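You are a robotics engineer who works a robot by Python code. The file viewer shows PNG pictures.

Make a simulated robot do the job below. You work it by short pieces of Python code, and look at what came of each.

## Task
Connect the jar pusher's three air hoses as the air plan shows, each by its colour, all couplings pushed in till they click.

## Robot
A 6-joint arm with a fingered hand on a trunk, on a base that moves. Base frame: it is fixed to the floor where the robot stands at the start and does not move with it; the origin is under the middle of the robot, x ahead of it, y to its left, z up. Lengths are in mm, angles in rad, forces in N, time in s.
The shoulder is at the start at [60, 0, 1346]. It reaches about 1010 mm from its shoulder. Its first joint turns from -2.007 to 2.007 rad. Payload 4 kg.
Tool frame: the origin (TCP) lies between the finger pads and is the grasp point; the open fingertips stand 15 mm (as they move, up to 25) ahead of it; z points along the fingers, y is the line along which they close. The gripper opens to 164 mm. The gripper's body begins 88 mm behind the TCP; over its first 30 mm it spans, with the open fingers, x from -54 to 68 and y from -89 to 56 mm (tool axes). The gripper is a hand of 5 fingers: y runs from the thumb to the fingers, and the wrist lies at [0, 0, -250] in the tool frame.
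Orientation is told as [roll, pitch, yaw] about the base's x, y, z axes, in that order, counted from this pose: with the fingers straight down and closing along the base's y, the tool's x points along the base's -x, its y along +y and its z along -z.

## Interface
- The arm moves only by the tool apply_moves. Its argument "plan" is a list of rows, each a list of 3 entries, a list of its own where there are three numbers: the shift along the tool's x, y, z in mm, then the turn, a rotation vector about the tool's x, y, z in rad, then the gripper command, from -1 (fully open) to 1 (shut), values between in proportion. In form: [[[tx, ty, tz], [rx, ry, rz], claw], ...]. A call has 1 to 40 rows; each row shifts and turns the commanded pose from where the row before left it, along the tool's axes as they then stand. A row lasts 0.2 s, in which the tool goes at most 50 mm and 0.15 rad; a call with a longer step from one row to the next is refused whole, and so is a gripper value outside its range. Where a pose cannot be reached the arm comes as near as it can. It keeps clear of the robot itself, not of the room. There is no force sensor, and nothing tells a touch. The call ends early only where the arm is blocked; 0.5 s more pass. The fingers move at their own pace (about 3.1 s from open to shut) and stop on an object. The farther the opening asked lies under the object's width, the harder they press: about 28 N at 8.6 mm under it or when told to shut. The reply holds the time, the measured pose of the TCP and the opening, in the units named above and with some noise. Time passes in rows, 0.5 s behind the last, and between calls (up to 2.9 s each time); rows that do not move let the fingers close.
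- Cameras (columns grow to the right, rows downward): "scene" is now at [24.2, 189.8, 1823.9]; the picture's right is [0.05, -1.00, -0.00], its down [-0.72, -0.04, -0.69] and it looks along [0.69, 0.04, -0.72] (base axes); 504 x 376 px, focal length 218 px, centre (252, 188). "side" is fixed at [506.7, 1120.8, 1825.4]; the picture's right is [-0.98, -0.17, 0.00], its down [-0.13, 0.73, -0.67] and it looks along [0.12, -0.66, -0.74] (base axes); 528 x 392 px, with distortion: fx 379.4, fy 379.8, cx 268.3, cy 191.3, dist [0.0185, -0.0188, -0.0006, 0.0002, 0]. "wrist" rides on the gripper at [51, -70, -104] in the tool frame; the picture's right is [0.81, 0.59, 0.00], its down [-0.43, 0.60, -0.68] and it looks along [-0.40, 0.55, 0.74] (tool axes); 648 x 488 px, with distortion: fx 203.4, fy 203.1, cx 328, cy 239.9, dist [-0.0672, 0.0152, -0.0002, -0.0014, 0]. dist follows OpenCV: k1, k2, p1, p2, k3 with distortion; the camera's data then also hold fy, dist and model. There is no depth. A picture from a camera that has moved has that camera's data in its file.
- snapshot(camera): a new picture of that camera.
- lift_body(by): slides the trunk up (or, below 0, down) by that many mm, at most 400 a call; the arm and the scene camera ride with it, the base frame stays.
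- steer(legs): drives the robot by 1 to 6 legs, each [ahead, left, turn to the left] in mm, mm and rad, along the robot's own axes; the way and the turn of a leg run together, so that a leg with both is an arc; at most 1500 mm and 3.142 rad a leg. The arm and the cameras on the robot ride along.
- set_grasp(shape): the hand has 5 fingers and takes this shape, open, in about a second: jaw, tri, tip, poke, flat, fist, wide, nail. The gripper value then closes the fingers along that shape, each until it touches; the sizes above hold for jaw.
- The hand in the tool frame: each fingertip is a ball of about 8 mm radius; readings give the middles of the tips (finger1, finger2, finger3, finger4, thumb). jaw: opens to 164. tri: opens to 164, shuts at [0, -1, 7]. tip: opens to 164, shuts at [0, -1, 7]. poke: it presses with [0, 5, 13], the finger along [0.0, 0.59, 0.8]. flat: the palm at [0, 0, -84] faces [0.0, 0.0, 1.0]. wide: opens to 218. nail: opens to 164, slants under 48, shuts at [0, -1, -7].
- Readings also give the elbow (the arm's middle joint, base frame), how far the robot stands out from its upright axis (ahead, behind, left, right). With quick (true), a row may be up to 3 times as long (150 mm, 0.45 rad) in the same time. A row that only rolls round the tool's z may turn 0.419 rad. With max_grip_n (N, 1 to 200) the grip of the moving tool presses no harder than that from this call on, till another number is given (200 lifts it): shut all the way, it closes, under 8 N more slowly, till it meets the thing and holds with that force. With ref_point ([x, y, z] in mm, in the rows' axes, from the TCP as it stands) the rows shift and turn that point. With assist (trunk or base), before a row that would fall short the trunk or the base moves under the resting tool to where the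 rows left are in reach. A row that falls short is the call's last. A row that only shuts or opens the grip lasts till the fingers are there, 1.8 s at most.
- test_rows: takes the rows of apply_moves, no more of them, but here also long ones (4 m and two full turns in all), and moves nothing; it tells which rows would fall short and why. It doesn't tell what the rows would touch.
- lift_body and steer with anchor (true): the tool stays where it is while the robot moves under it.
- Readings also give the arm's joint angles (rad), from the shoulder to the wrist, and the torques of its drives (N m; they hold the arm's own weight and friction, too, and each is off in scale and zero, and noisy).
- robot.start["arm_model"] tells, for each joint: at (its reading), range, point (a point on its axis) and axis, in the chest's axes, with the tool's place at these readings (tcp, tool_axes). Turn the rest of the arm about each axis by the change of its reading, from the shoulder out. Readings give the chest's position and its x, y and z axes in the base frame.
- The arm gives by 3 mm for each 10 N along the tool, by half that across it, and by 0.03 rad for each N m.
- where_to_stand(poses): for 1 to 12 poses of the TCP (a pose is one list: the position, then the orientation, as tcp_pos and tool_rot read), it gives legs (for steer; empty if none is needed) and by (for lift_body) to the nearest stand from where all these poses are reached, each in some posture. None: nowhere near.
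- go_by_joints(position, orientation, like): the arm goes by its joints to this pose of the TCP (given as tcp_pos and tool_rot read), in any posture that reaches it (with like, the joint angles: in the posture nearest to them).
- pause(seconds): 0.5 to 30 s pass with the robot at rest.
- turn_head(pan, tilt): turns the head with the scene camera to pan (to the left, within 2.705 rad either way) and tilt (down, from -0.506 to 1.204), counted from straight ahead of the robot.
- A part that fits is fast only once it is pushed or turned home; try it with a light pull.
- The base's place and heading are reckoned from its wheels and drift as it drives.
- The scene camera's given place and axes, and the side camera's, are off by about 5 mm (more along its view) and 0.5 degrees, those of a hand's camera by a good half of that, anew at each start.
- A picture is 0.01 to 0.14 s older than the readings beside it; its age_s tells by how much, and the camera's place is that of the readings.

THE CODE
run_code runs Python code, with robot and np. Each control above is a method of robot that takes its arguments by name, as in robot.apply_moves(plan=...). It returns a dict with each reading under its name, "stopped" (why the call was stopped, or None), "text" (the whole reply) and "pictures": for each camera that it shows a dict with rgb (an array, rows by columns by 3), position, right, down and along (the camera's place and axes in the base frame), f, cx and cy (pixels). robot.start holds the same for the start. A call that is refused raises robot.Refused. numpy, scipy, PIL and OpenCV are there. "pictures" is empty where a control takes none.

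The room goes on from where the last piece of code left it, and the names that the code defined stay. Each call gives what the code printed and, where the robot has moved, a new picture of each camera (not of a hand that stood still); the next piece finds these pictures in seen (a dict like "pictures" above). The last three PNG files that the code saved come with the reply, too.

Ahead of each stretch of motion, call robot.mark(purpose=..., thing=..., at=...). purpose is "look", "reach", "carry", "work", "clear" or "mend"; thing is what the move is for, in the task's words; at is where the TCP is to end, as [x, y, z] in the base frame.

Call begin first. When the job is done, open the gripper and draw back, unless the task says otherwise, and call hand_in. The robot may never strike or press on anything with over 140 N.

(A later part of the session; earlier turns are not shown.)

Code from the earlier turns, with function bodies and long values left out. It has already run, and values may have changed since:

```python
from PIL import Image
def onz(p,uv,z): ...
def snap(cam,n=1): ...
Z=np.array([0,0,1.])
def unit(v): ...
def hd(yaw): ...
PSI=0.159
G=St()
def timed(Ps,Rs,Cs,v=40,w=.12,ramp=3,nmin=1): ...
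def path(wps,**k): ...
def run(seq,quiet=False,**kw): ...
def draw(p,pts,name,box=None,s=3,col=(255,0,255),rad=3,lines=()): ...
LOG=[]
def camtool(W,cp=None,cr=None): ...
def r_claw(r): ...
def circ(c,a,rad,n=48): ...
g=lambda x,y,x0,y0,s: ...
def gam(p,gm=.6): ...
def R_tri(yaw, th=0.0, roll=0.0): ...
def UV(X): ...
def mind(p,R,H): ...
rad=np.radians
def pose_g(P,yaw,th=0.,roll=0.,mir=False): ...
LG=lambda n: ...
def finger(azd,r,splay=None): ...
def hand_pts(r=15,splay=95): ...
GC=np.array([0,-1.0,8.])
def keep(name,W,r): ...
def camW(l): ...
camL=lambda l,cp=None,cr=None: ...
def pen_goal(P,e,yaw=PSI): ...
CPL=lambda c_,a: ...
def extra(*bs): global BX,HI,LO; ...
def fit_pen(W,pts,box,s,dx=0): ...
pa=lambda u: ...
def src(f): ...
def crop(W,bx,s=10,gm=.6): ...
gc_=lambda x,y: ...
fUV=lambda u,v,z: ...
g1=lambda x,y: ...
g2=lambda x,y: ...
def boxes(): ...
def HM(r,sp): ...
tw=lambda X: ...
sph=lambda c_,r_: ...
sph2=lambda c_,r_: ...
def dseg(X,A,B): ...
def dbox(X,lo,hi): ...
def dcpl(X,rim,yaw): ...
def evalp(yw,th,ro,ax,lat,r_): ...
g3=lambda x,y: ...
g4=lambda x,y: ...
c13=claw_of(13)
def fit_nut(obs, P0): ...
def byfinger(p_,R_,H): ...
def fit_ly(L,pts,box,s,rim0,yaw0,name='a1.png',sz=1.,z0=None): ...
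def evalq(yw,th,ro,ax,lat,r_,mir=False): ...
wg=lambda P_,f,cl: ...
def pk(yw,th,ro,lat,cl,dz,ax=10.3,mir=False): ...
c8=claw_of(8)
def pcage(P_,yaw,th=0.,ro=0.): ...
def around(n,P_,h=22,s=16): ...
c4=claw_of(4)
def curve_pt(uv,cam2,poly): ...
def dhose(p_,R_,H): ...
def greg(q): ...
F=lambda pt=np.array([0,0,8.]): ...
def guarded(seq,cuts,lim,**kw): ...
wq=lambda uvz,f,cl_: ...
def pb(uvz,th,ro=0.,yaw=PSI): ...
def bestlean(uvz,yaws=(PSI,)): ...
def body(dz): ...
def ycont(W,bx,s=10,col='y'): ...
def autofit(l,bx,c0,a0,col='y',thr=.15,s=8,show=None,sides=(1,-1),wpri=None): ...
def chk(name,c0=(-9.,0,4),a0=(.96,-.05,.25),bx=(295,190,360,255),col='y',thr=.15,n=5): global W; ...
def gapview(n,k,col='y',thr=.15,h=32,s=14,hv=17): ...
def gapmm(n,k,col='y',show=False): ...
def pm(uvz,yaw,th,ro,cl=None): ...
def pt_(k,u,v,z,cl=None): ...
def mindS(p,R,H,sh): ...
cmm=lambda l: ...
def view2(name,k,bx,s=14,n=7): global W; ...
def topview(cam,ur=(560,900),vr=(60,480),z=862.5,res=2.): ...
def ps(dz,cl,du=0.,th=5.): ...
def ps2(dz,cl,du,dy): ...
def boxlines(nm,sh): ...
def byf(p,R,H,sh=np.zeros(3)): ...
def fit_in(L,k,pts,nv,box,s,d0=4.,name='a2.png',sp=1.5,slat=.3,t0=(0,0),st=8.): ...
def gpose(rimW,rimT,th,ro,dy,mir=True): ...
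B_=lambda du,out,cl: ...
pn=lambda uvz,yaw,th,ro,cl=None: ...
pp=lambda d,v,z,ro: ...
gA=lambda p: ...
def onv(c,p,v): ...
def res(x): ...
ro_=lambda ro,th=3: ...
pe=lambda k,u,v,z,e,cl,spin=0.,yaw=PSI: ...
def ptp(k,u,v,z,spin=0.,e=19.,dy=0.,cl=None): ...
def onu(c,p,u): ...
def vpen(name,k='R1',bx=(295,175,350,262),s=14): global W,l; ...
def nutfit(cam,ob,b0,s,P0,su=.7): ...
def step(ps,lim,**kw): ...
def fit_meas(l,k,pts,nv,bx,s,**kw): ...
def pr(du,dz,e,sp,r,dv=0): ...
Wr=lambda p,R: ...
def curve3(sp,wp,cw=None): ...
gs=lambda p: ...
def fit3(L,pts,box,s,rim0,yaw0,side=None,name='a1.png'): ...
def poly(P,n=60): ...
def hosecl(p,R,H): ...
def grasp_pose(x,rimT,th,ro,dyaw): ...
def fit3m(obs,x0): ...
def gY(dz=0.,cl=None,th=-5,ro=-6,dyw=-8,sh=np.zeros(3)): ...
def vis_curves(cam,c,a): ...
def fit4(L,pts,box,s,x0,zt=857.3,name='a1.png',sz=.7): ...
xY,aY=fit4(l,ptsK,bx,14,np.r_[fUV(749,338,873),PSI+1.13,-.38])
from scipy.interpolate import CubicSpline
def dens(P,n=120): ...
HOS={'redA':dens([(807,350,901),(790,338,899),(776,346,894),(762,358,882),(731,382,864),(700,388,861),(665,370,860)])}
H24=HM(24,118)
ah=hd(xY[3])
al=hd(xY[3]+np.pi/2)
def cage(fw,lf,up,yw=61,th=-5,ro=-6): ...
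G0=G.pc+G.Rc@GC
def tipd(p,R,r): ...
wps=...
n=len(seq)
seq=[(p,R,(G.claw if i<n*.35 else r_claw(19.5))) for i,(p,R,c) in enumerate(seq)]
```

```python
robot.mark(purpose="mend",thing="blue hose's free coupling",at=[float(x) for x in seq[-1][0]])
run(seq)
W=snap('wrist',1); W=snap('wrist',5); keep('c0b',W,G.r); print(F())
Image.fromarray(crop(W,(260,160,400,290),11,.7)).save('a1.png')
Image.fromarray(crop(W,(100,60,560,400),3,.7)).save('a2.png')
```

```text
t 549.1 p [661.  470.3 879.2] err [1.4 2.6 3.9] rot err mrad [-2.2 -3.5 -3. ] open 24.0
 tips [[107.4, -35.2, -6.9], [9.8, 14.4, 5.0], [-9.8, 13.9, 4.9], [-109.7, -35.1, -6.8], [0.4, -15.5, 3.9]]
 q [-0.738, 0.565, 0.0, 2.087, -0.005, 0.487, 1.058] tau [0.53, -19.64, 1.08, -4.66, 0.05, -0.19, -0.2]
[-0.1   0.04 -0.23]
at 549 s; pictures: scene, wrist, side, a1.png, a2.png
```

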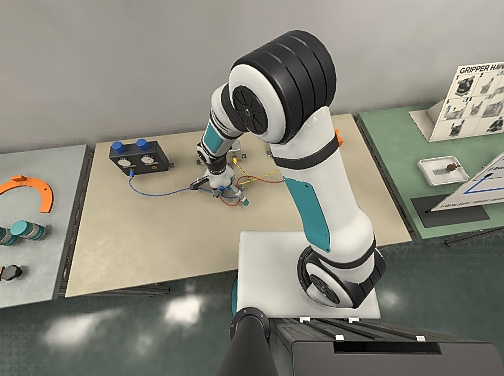

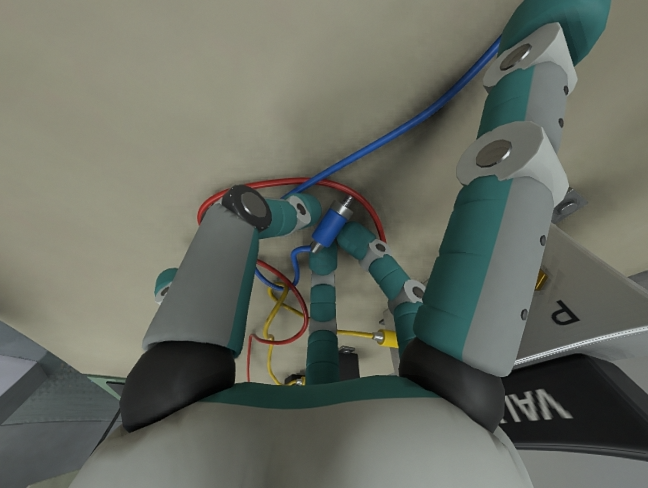

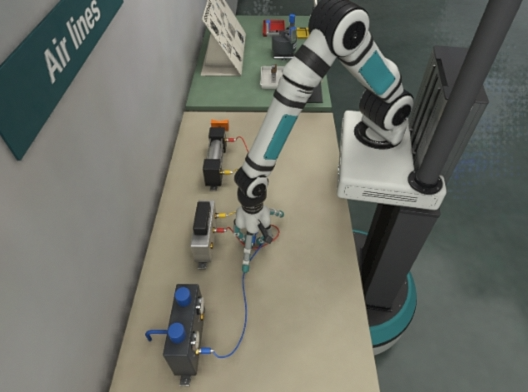

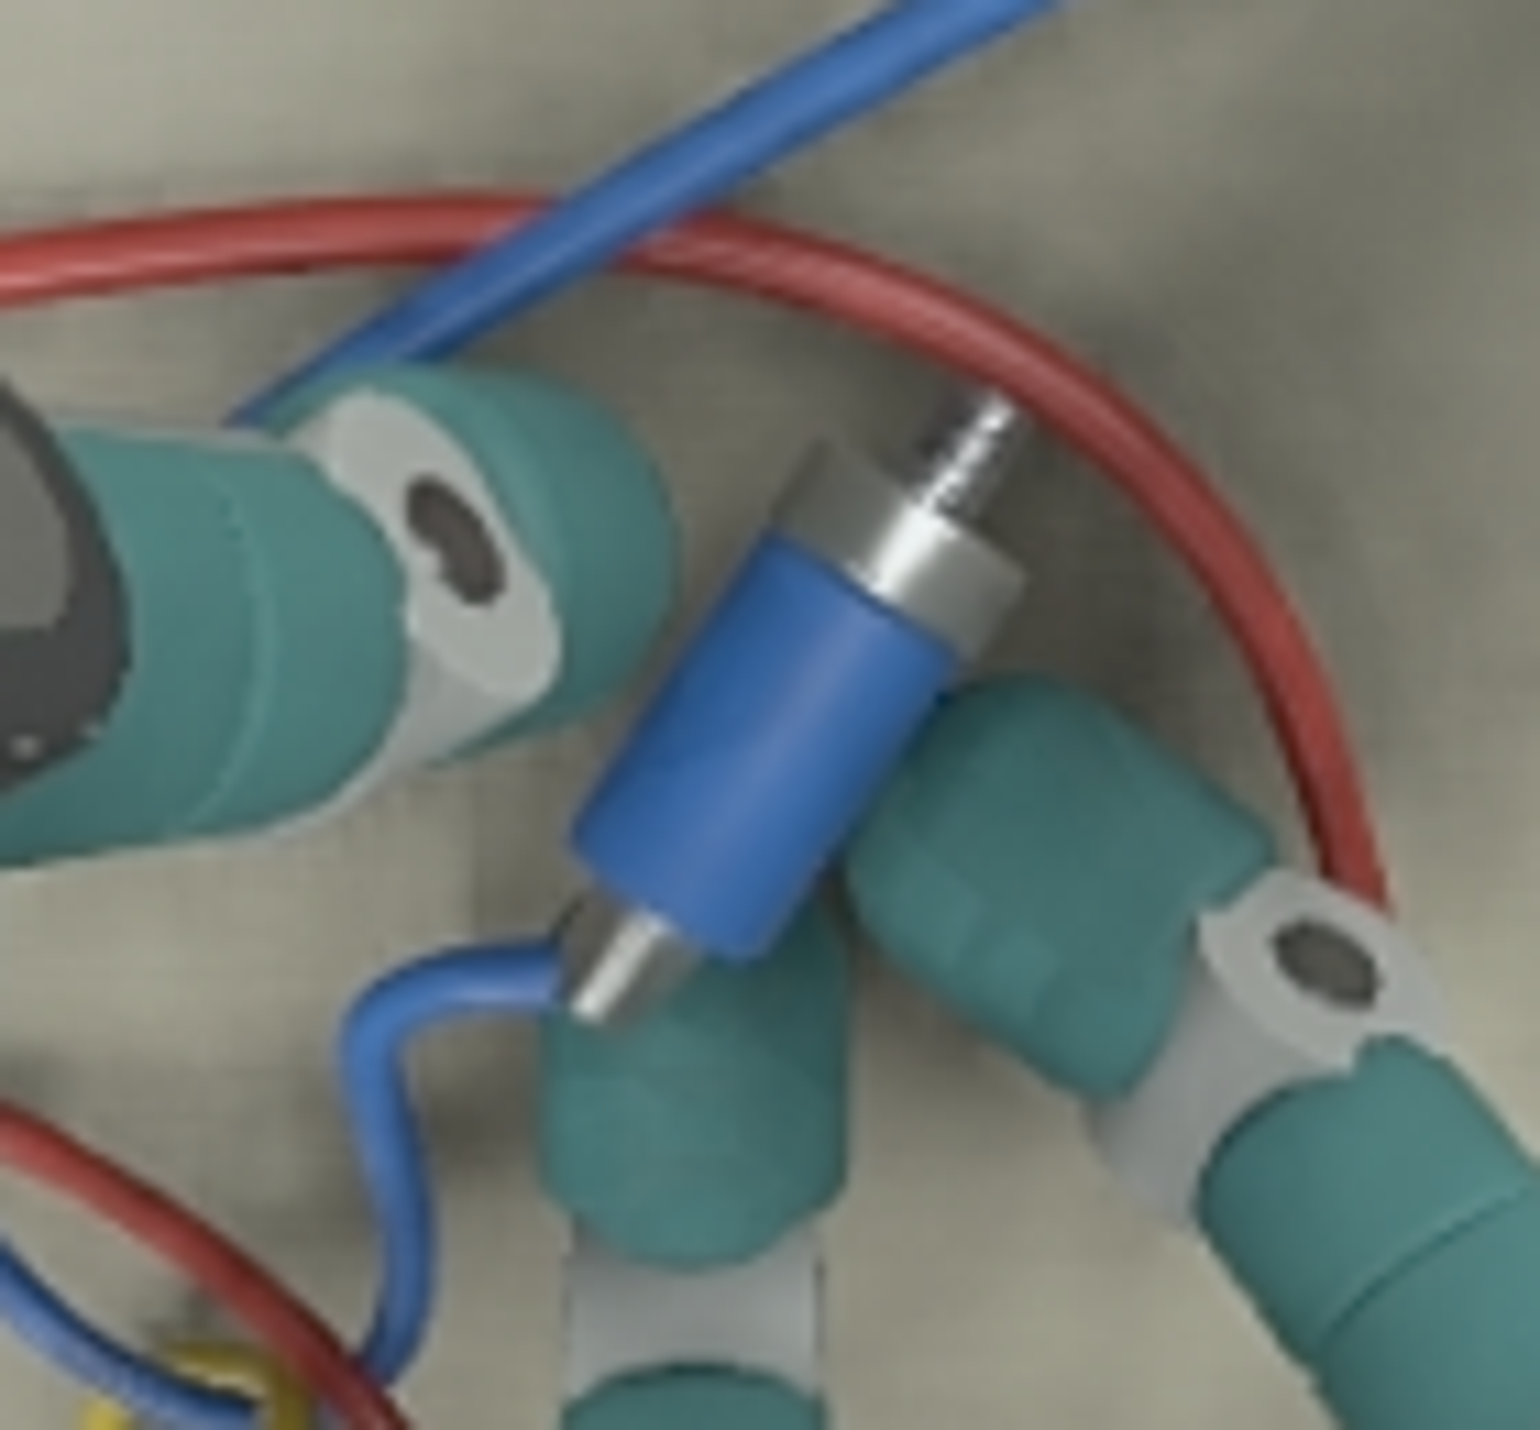

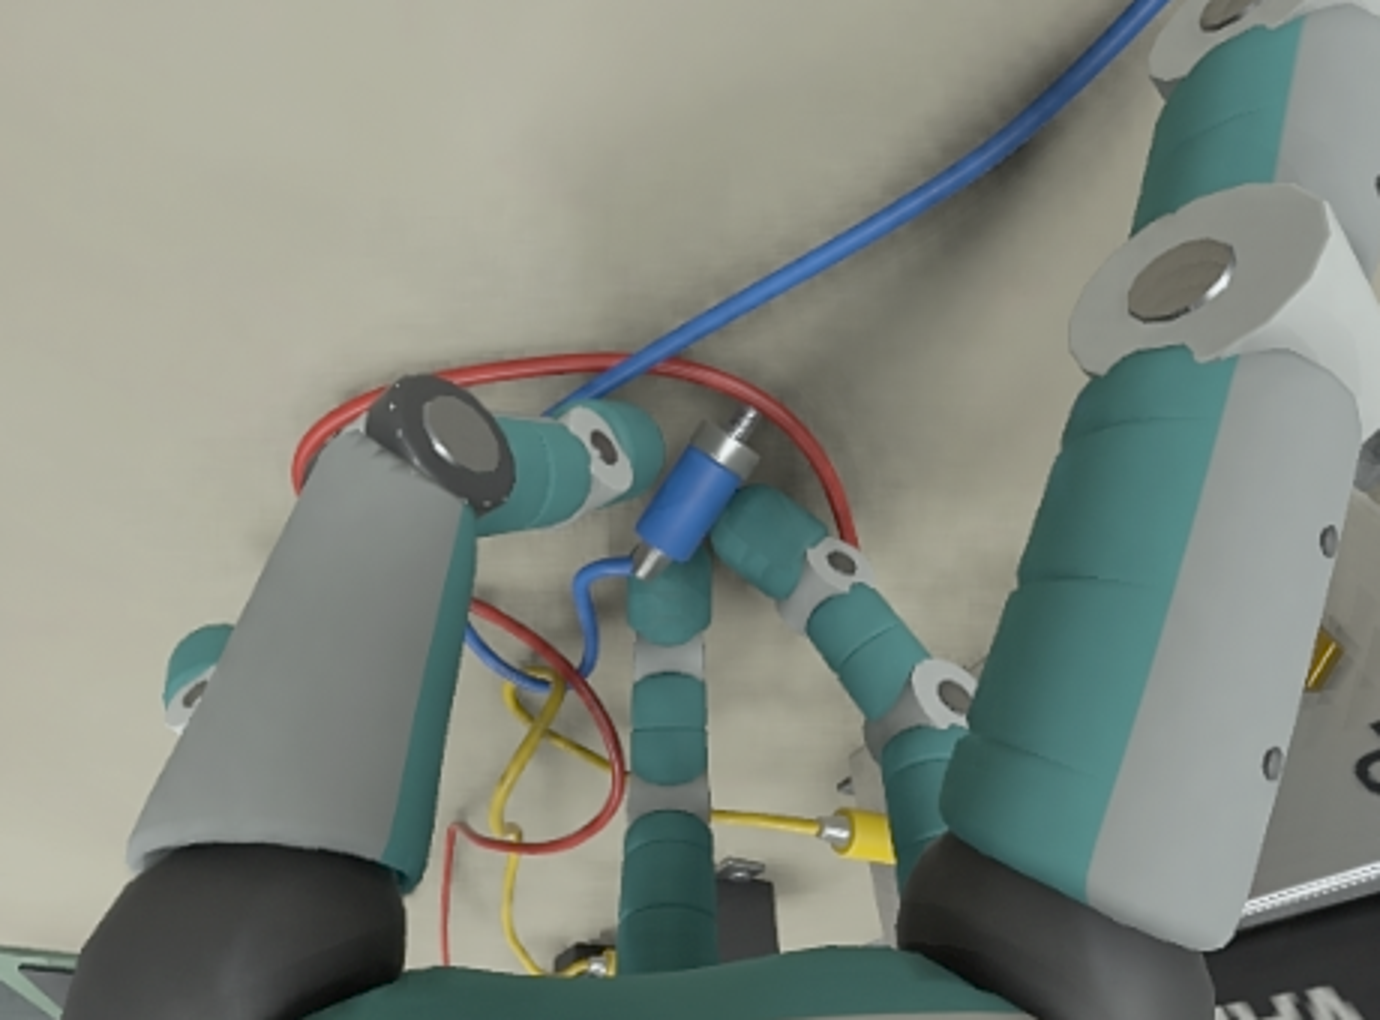

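```python
L=LOG[-1]
pts={'s':[(765,535),(670,680),(575,825),(955,660),(860,805),(765,945)],'rim':[(585,868),(640,908),(700,950)],'front':[(800,542),(860,580),(920,630)],'collar':[(850,452),(935,505),(1000,555)],'n':[(950,405),(915,460),(1025,450),(995,500)]}
x0=np.r_[G.pc+G.Rc@np.array([-4,0,0.]),PSI+rad(69),rad(-20)]
xY,aY=fit4(L,pts,(260,160,400,290),11,x0)
for l in LOG[-40:]: print(l['name'],l['tips'][[1,2,4]].tolist())
```

```text
uv [724.98 352.83 876.56] yaw-PSI 76.1 pitch -28.9 cost 4.7 low 857.5 tool rim [-4.24  1.79 -1.31] pitch 29.5 yaw -11.4
y4x [[6.8, 10.6, 4.4], [-5.2, 10.5, 4.4], [0.5, -12.7, 4.3]]
y4y [[14.1, 19.7, 6.4], [-14.3, 19.3, 5.7], [0.2, -24.6, 7.5]]
b1a [[11.4, 15.9, 6.2], [-12.6, 15.4, 6.2], [0.1, -20.3, 6.9]]
b1b [[11.4, 15.9, 6.2], [-12.6, 15.4, 6.2], [0.1, -20.3, 6.9]]
b1c [[11.4, 15.9, 6.2], [-12.6, 15.4, 6.2], [0.1, -20.3, 6.9]]
b1d [[8.0, 12.1, 4.4], [-7.7, 12.0, 4.3], [0.3, -13.0, 3.8]]
b1e [[8.0, 12.1, 4.4], [-7.7, 12.0, 4.3], [0.3, -13.0, 3.8]]
b1f [[8.0, 12.1, 4.4], [-7.1, 12.4, 5.6], [0.3, -13.0, 3.8]]
b1g [[7.8, 10.7, 4.0], [-5.9, 10.6, 5.5], [0.3, -13.0, 3.8]]
b1h [[8.2, 12.0, 5.2], [-6.9, 12.8, 5.3], [0.3, -13.0, 3.8]]
b1i [[6.9, 11.4, 3.9], [-6.9, 12.8, 5.3], [0.3, -13.0, 3.8]]
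b1j [[6.9, 11.4, 3.9], [-7.4, 10.1, 4.7], [0.3, -13.0, 3.8]]
b1k [[6.3, 11.3, 4.6], [-7.4, 10.1, 4.7], [0.3, -13.0, 3.8]]
b1l [[7.0, 10.4, 4.8], [-7.7, 11.9, 5.2], [0.4, -12.0, 3.1]]
b1m [[14.0, 19.8, 7.1], [-15.2, 18.5, 5.7], [-0.3, -25.0, 7.1]]
b1n [[17.6, 23.7, 7.2], [-18.0, 24.8, 7.1], [0.0, -29.6, 6.9]]
b1o [[18.6, 26.5, 7.1], [-18.8, 26.4, 7.3], [-1.0, -32.8, 6.9]]
b1p [[8.2, 9.7, 4.7], [-7.7, 9.8, 4.0], [0.7, -12.6, 4.2]]
b1q [[8.2, 9.7, 4.7], [-7.4, 9.8, 4.1], [0.7, -12.6, 4.2]]
b1r [[8.2, 9.7, 4.7], [-7.4, 9.8, 4.1], [0.7, -12.6, 4.2]]
b1s [[6.8, 9.7, 4.7], [-7.4, 9.8, 4.1], [0.7, -12.6, 4.2]]
b1t [[6.8, 9.7, 4.7], [-7.4, 9.8, 4.1], [0.7, -12.6, 4.2]]
b1u [[6.8, 10.5, 4.3], [-7.4, 9.8, 4.1], [0.2, -11.3, 4.0]]
b1v [[7.2, 9.9, 4.9], [-7.4, 9.8, 4.1], [0.2, -11.3, 4.0]]
b1w [[7.1, 10.5, 5.1], [-7.4, 9.8, 4.1], [0.1, -11.4, 3.0]]
b1x [[7.6, 9.6, 5.0], [-7.7, 9.2, 3.8], [0.2, -11.2, 3.7]]
b1y [[19.2, 25.8, 6.3], [-19.7, 25.4, 6.9], [-0.6, -32.2, 6.3]]
b2a [[9.7, 13.4, 4.8], [-10.4, 15.1, 5.3], [0.5, -18.2, 5.4]]
b2b [[11.1, 15.2, 5.6], [-10.7, 16.4, 7.4], [0.5, -20.0, 6.9]]
b2c [[11.1, 15.2, 5.6], [-10.7, 16.4, 7.4], [0.5, -20.0, 6.9]]
b2d [[7.0, 11.1, 5.3], [-7.6, 11.0, 6.4], [1.0, -14.1, 6.0]]
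b2e [[8.0, 12.5, 4.7], [-7.6, 11.0, 6.4], [1.0, -14.1, 6.0]]
b2f [[8.3, 10.7, 5.9], [-7.6, 11.0, 6.4], [1.0, -14.1, 6.0]]
b2g [[8.3, 10.7, 5.9], [-7.6, 11.0, 6.4], [1.0, -14.1, 6.0]]
b2h [[13.1, 17.0, 7.1], [-12.8, 17.0, 7.4], [-0.1, -21.2, 6.1]]
b2i [[11.8, 16.0, 6.7], [-12.8, 17.0, 7.4], [-0.1, -21.2, 6.1]]
b2j [[6.2, 5.7, 3.3], [-6.3, 4.8, 3.6], [-0.1, -6.6, 1.7]]
b2k [[13.5, 21.2, 6.4], [-13.8, 19.4, 6.4], [0.5, -24.0, 6.9]]
c0a [[13.5, 21.2, 6.4], [-13.8, 19.4, 6.4], [0.5, -24.0, 6.9]]
c0b [[9.8, 14.4, 5.0], [-9.8, 13.9, 4.9], [0.4, -15.5, 3.9]]
at 549 s; pictures: a1.png
```

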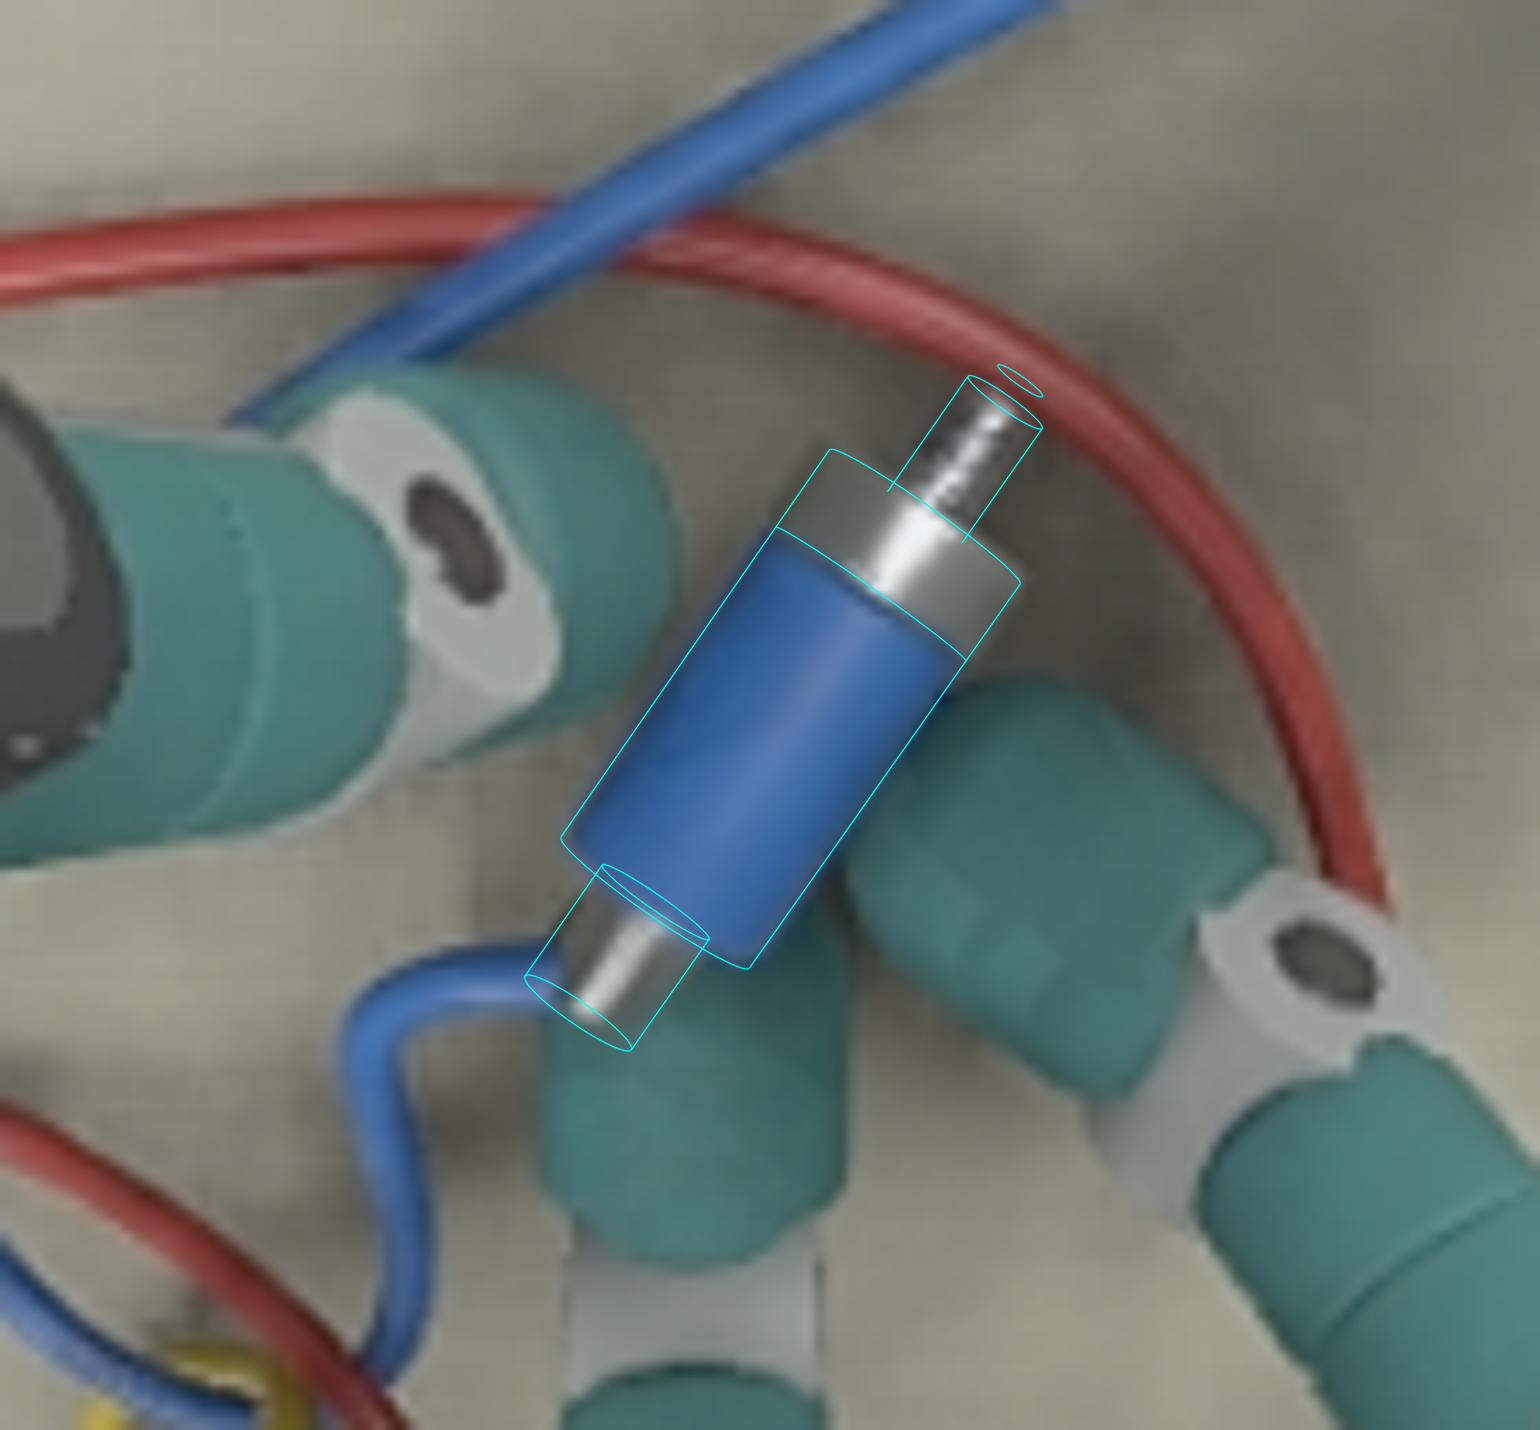

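```python
ct=camtool(L['W'])
def ball(c,r=8):
    d=unit(c-ct['position']); return circ(c,d,r,48)
box=(260,160,400,290)
draw(gam(ct,.7),[],'a1.png',box,11,lines=[ball(np.array(t)) for t in L['tips'][[1,2,4]]],col=(0,255,255))
L0=LG('c0a'); ct=camtool(L0['W'])
draw(gam(ct,.7),[],'a2.png',box,11,lines=[ball(np.array(t)) for t in L0['tips'][[1,2,4]]],col=(0,255,255))
print(G.r['opening'],G.claw,c8,c4,c13); print(G.r['text'][:900])
```

```text
24.0 0.7195121951219512 0.9024390243902439 0.9512195121951219 0.8414634146341463
time_s: 549.1
tcp_pos: [661.0, 470.3, 879.2]
tool_rot: [0.004, -0.001, -1.886]
opening: 24.0
shape: tri
fingertips: [[107.4, -35.2, -6.9], [9.8, 14.4, 5.0], [-9.8, 13.9, 4.9], [-109.7, -35.1, -6.8], [0.4, -15.5, 3.9]]
joint angles: [-0.738, 0.565, 0.0, 2.087, -0.005, 0.487, 1.058]
joint torques: [0.53, -19.64, 1.08, -4.66, 0.05, -0.19, -0.2]
elbow: [496.7, 317.2, 1468.0]
joints allow a turn about the tool's z of: [1.92, -4.014]
trunk travel left (down, up): [-718.0, 272.0]
robot x, y, heading: [268.5, 165.3, -0.003]
stands out: [454.0, 344.0, 427.0, 319.0]
chest position: [270.7, 171.3, 1190.6]
chest axes: [[1.0, -0.0018, -0.001], [0.0018, 1.0, -0.0021], [0.001, 0.0021, 1.0]]
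head pan, tilt: [-0.002, 1.1]
at 549 s; pictures: a1.png, a2.png
```

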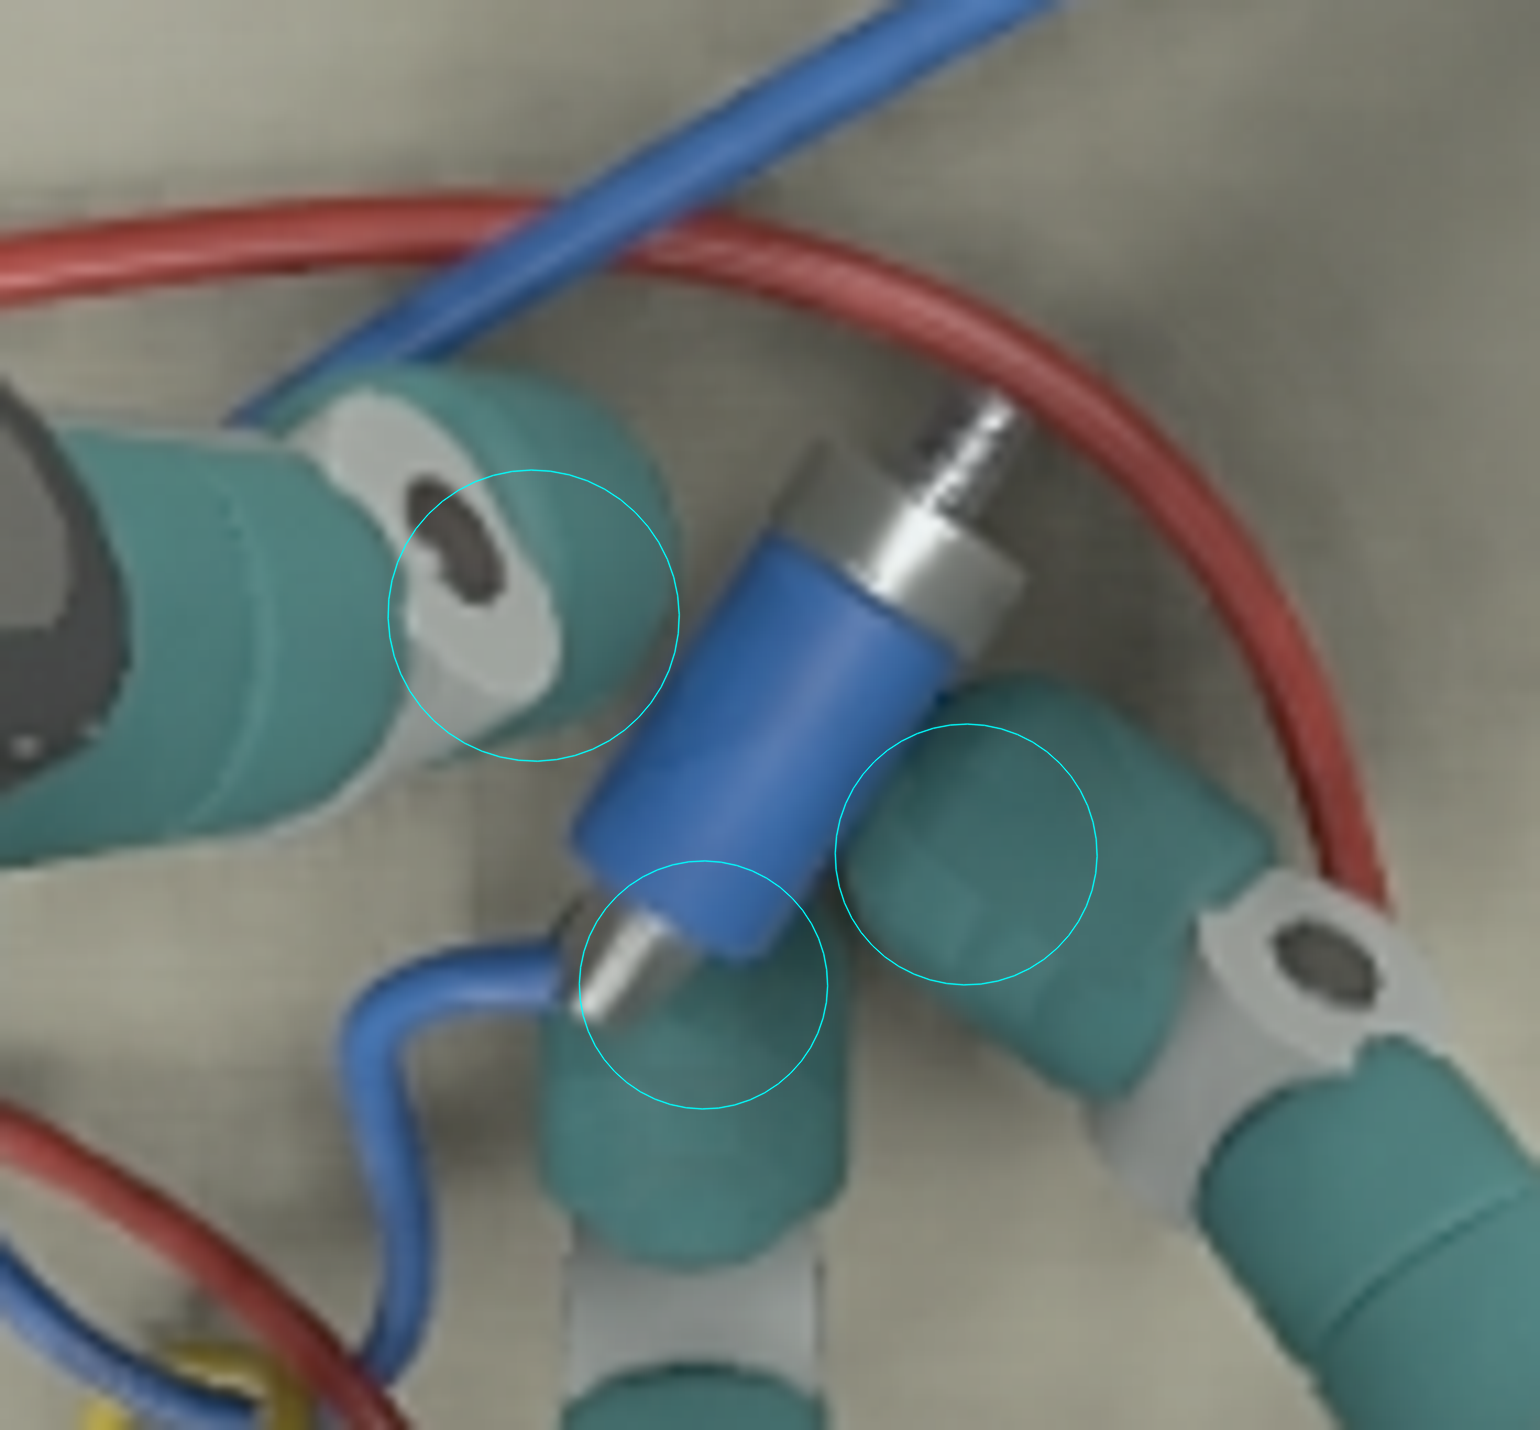

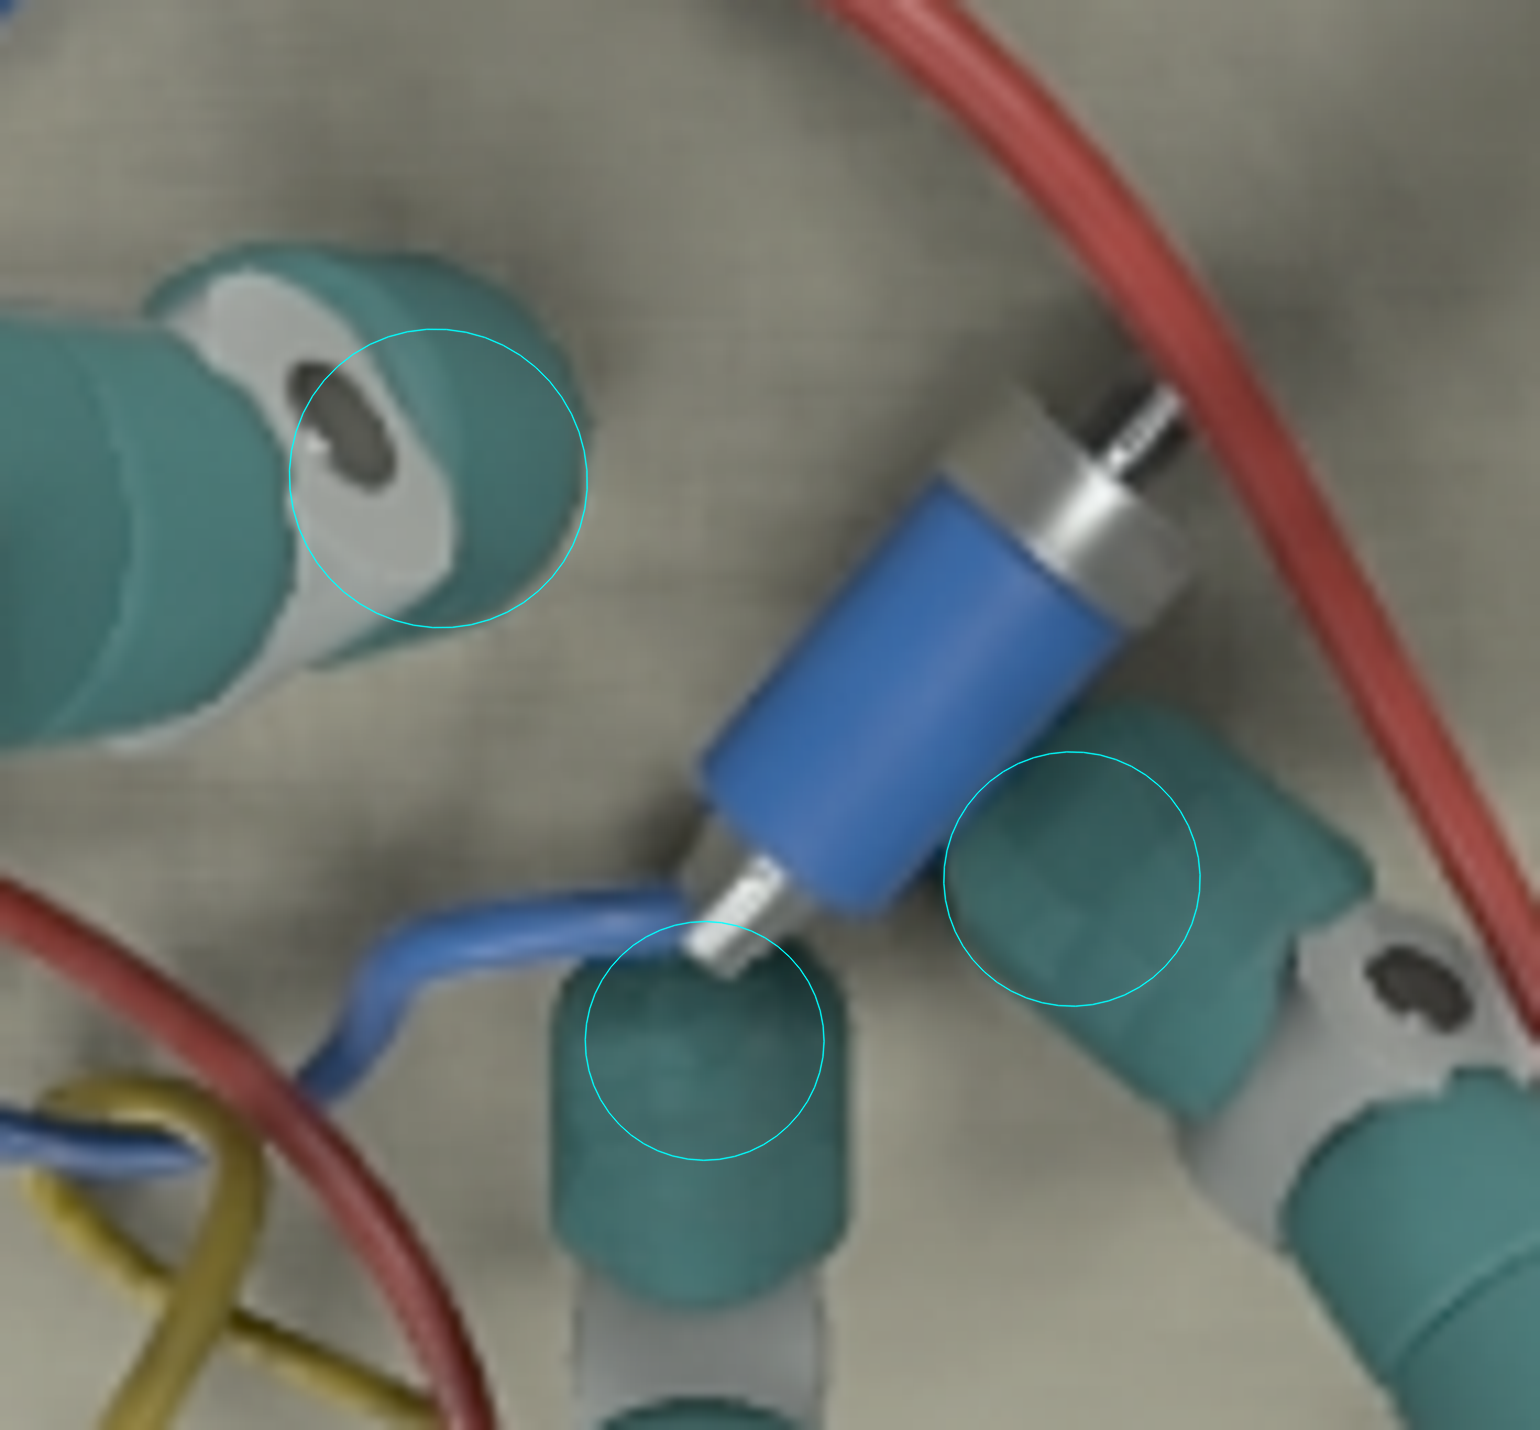

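```python
def over(fw,z,yw=None,th=3,ro=0,lf=0.):
    yaw=xY[3] if yw is None else PSI+rad(yw); R=R_tri(yaw,rad(th),rad(ro)); c=xY[:3]+fw*hd(xY[3])+lf*hd(xY[3]+np.pi/2); c[2]=z
    return c-R@np.array([0,-1.,7]),R   # z: height of the tips' middles
c24=r_claw(24)
wps=[(G.pc+4*Z,G.Rc,c24),(*over(9.5,880,72,2),c24),(*over(11.5,883,75,3),c24)]
seq=[(G.pc,G.Rc,c24)]+[(p,R,c24) for p,R,c in path(wps,v=7,w=.07,ramp=1)]
print(len(seq),[round(float(mind(p,R,H24)[0]),1) for p,R,c in seq],hosecl(*seq[-1][:2],H24))
robot.mark(purpose="reach",thing="blue hose's free coupling",at=[float(x) for x in seq[-1][0]])
run(seq)
W=snap('wrist',1); W=snap('wrist',5); keep('c0c',W,G.r); print(F())
Image.fromarray(crop(W,(260,160,400,290),11,.7)).save('a1.png')
Image.fromarray(crop(W,(100,60,560,400),3,.7)).save('a2.png')
```

```text
6 [0.2, 3.4, 8.0, 9.9, 12.5, 14.2] {'redA': ('f2', 1.2)}
t 551.0 p [663.8 475.5 894. ] err [1.9 1.3 4. ] rot err mrad [-5.1  2.5 -2.3] open 32.6
 tips [[113.1, -36.4, -10.6], [14.4, 19.5, 6.1], [-14.0, 18.1, 7.3], [-113.0, -36.9, -11.0], [-0.4, -23.6, 6.0]]
 q [-0.726, 0.524, 0.0, 2.103, 0.075, 0.482, 0.764] tau [0.07, -19.62, 0.84, -4.85, -0.1, -0.06, -0.15]
[-0.47 -0.75  1.28]
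at 551 s; pictures: scene, wrist, side, a1.png, a2.png
```

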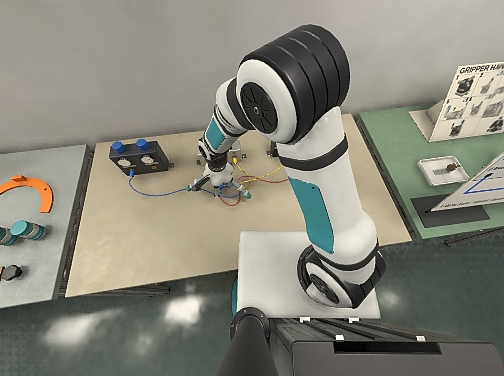

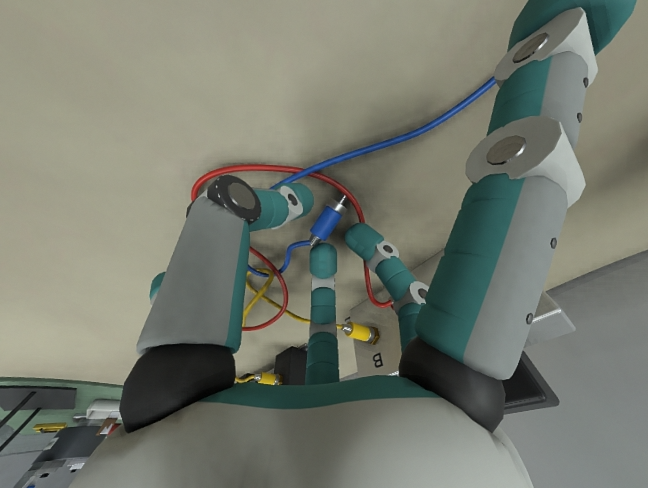

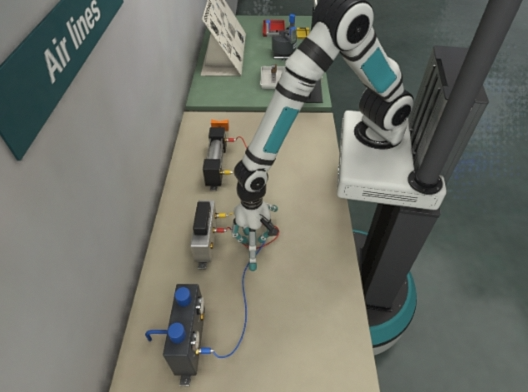

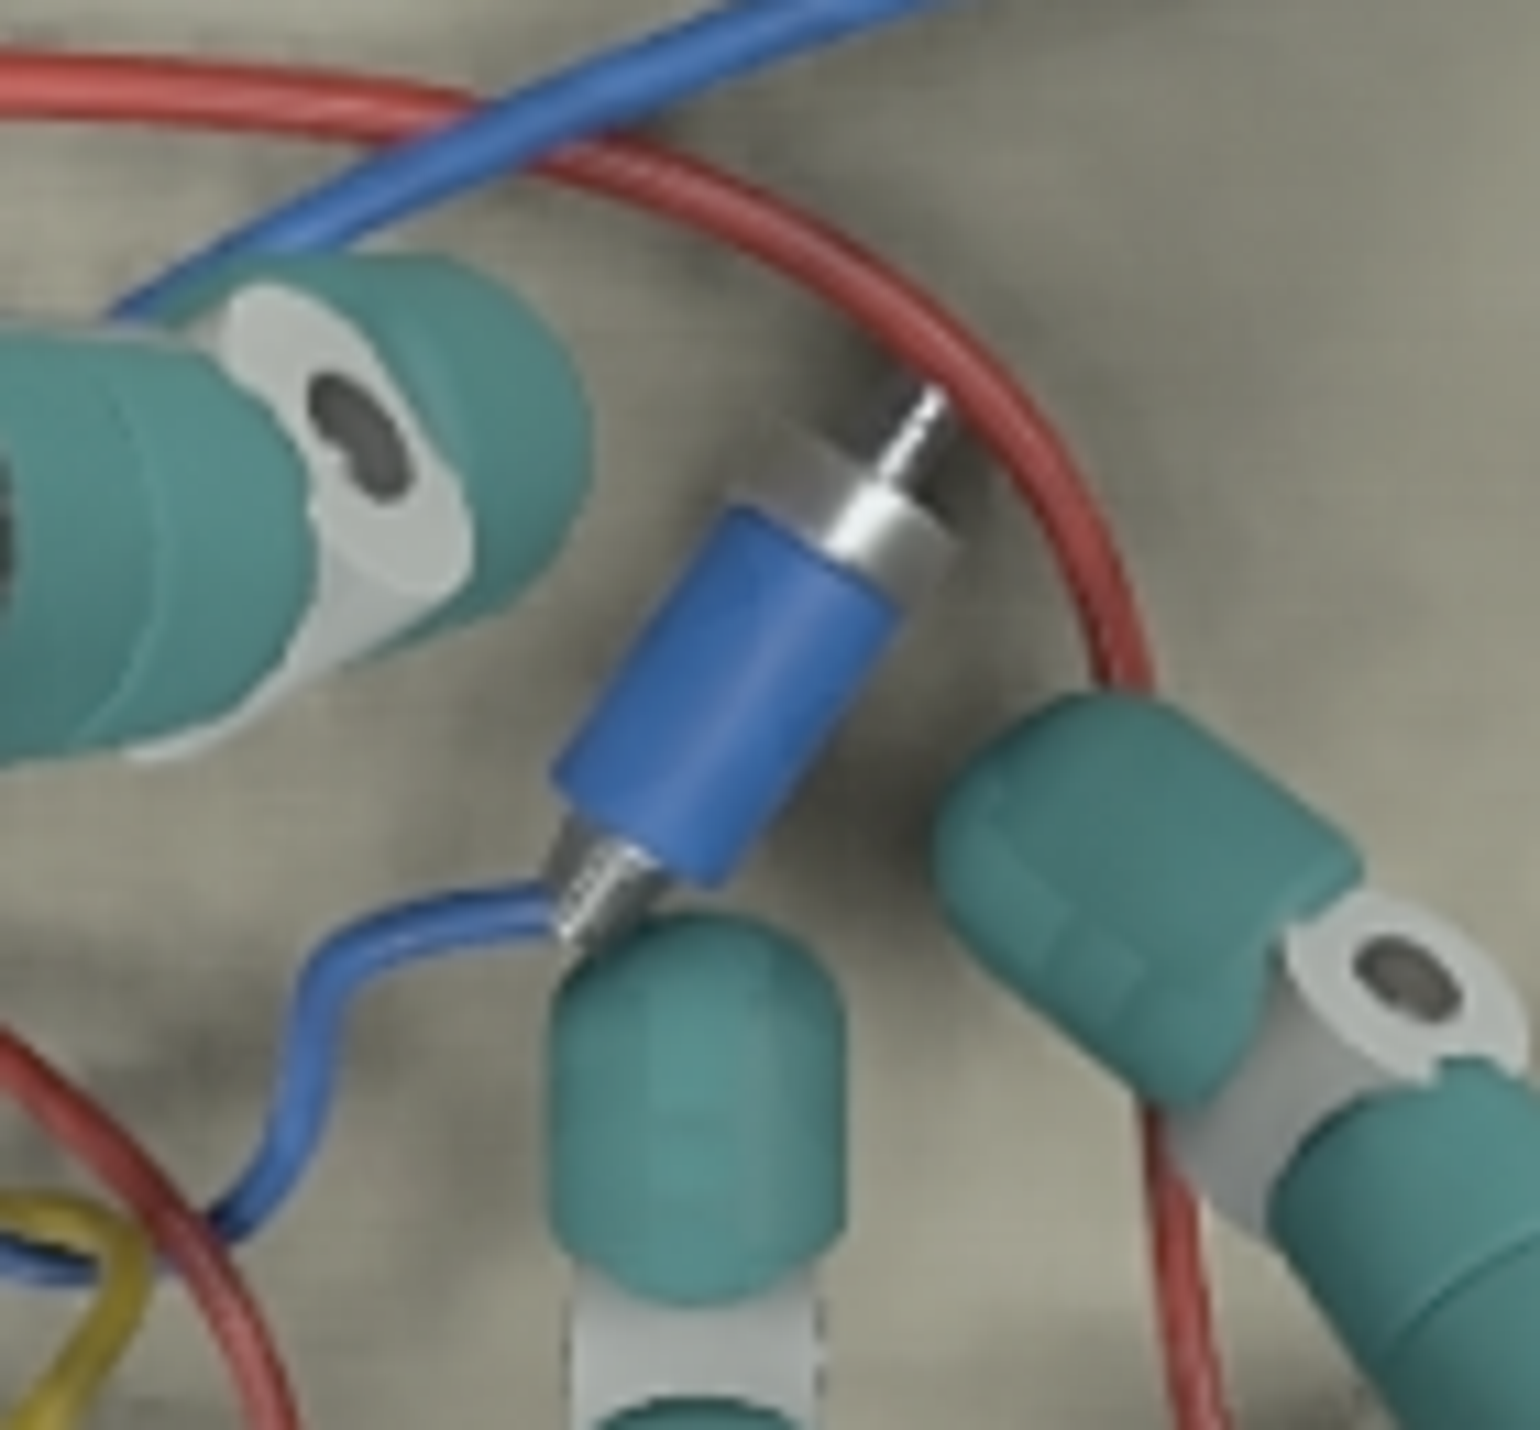

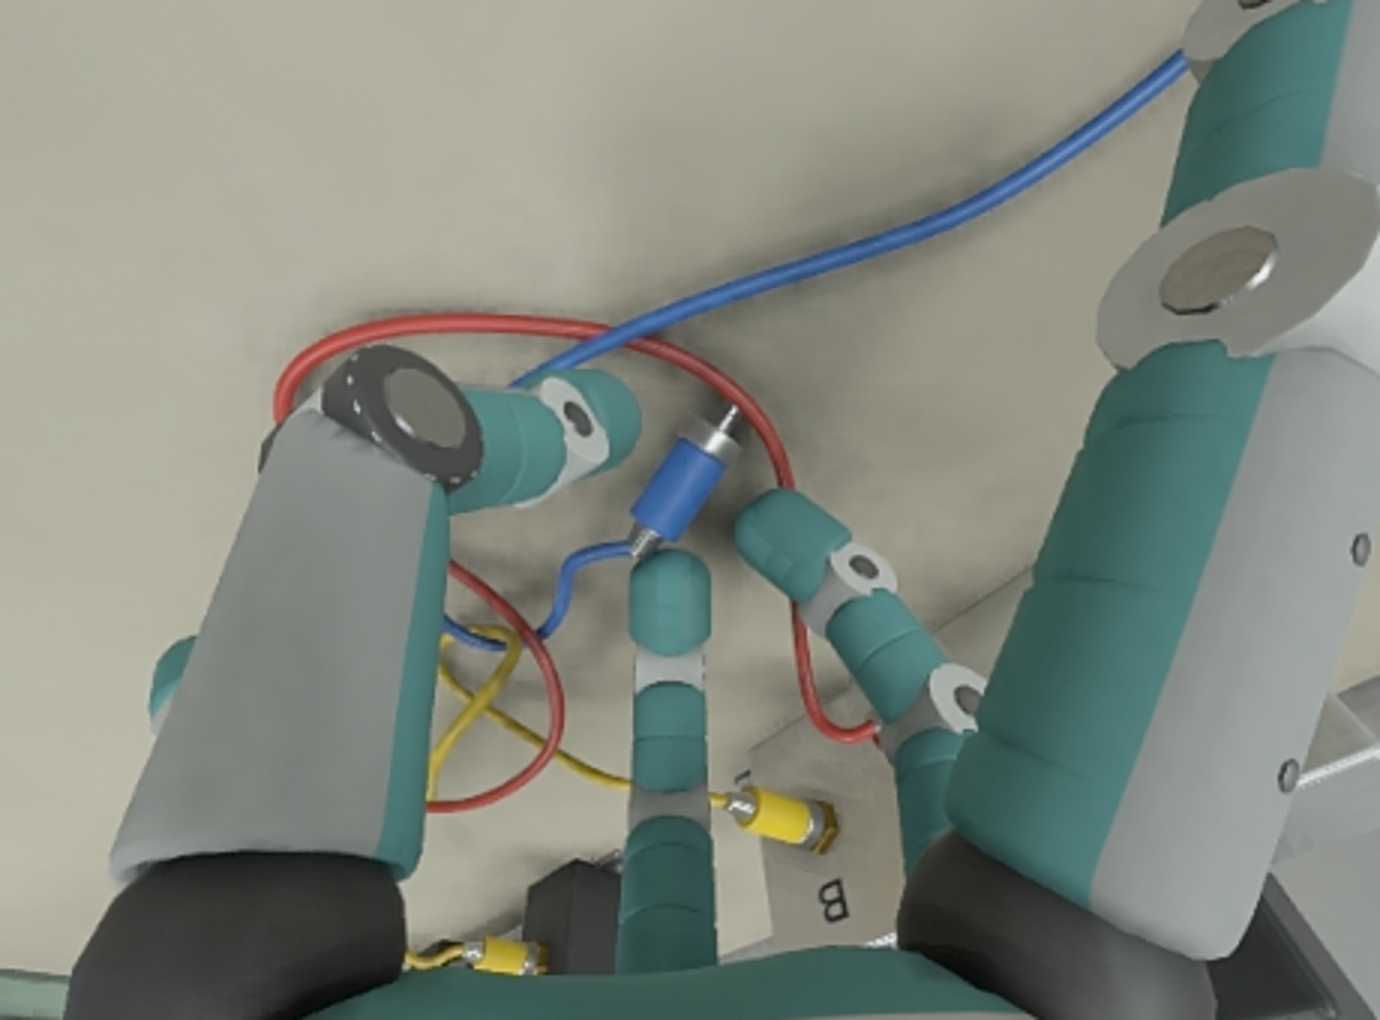

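```python
L=LOG[-1]
pts={'s':[(730,515),(640,645),(553,770),(903,610),(815,745),(725,878)],'rim':[(570,808),(625,842),(690,880)],'front':[(765,512),(825,548),(880,590)],'collar':[(810,432),(885,482),(945,525)],'n':[(885,390),(850,450),(970,440),(935,500)]}
x0=np.r_[xY[:3],xY[3],rad(-20)]
xY,aY=fit4(L,pts,(260,160,400,290),11,x0)
cm=camL(L)
print([np.round(UV(onz(cm,g(*u,260,160,11),z)),1) for u,z in [((600,155),860),((800,255),860),((940,350),862),((1060,500),864),((1120,660),868)]])
print(UV(xY[:3]+36.7*aY))
```

```text
uv [732.51 352.49 876.06] yaw-PSI 87.0 pitch -26.3 cost 11.9 low 858.0 tool rim [-10.22   6.58  13.41] pitch 29.8 yaw -10.7
[array([707.3, 382.7, 860. ]), array([720.9, 385.1, 860. ]), array([731.3, 386.3, 862. ]), array([744. , 383.8, 864. ]), array([753.7, 378.7, 868. ])]
[734.25 385.36 859.82]
at 551 s; pictures: a1.png
```

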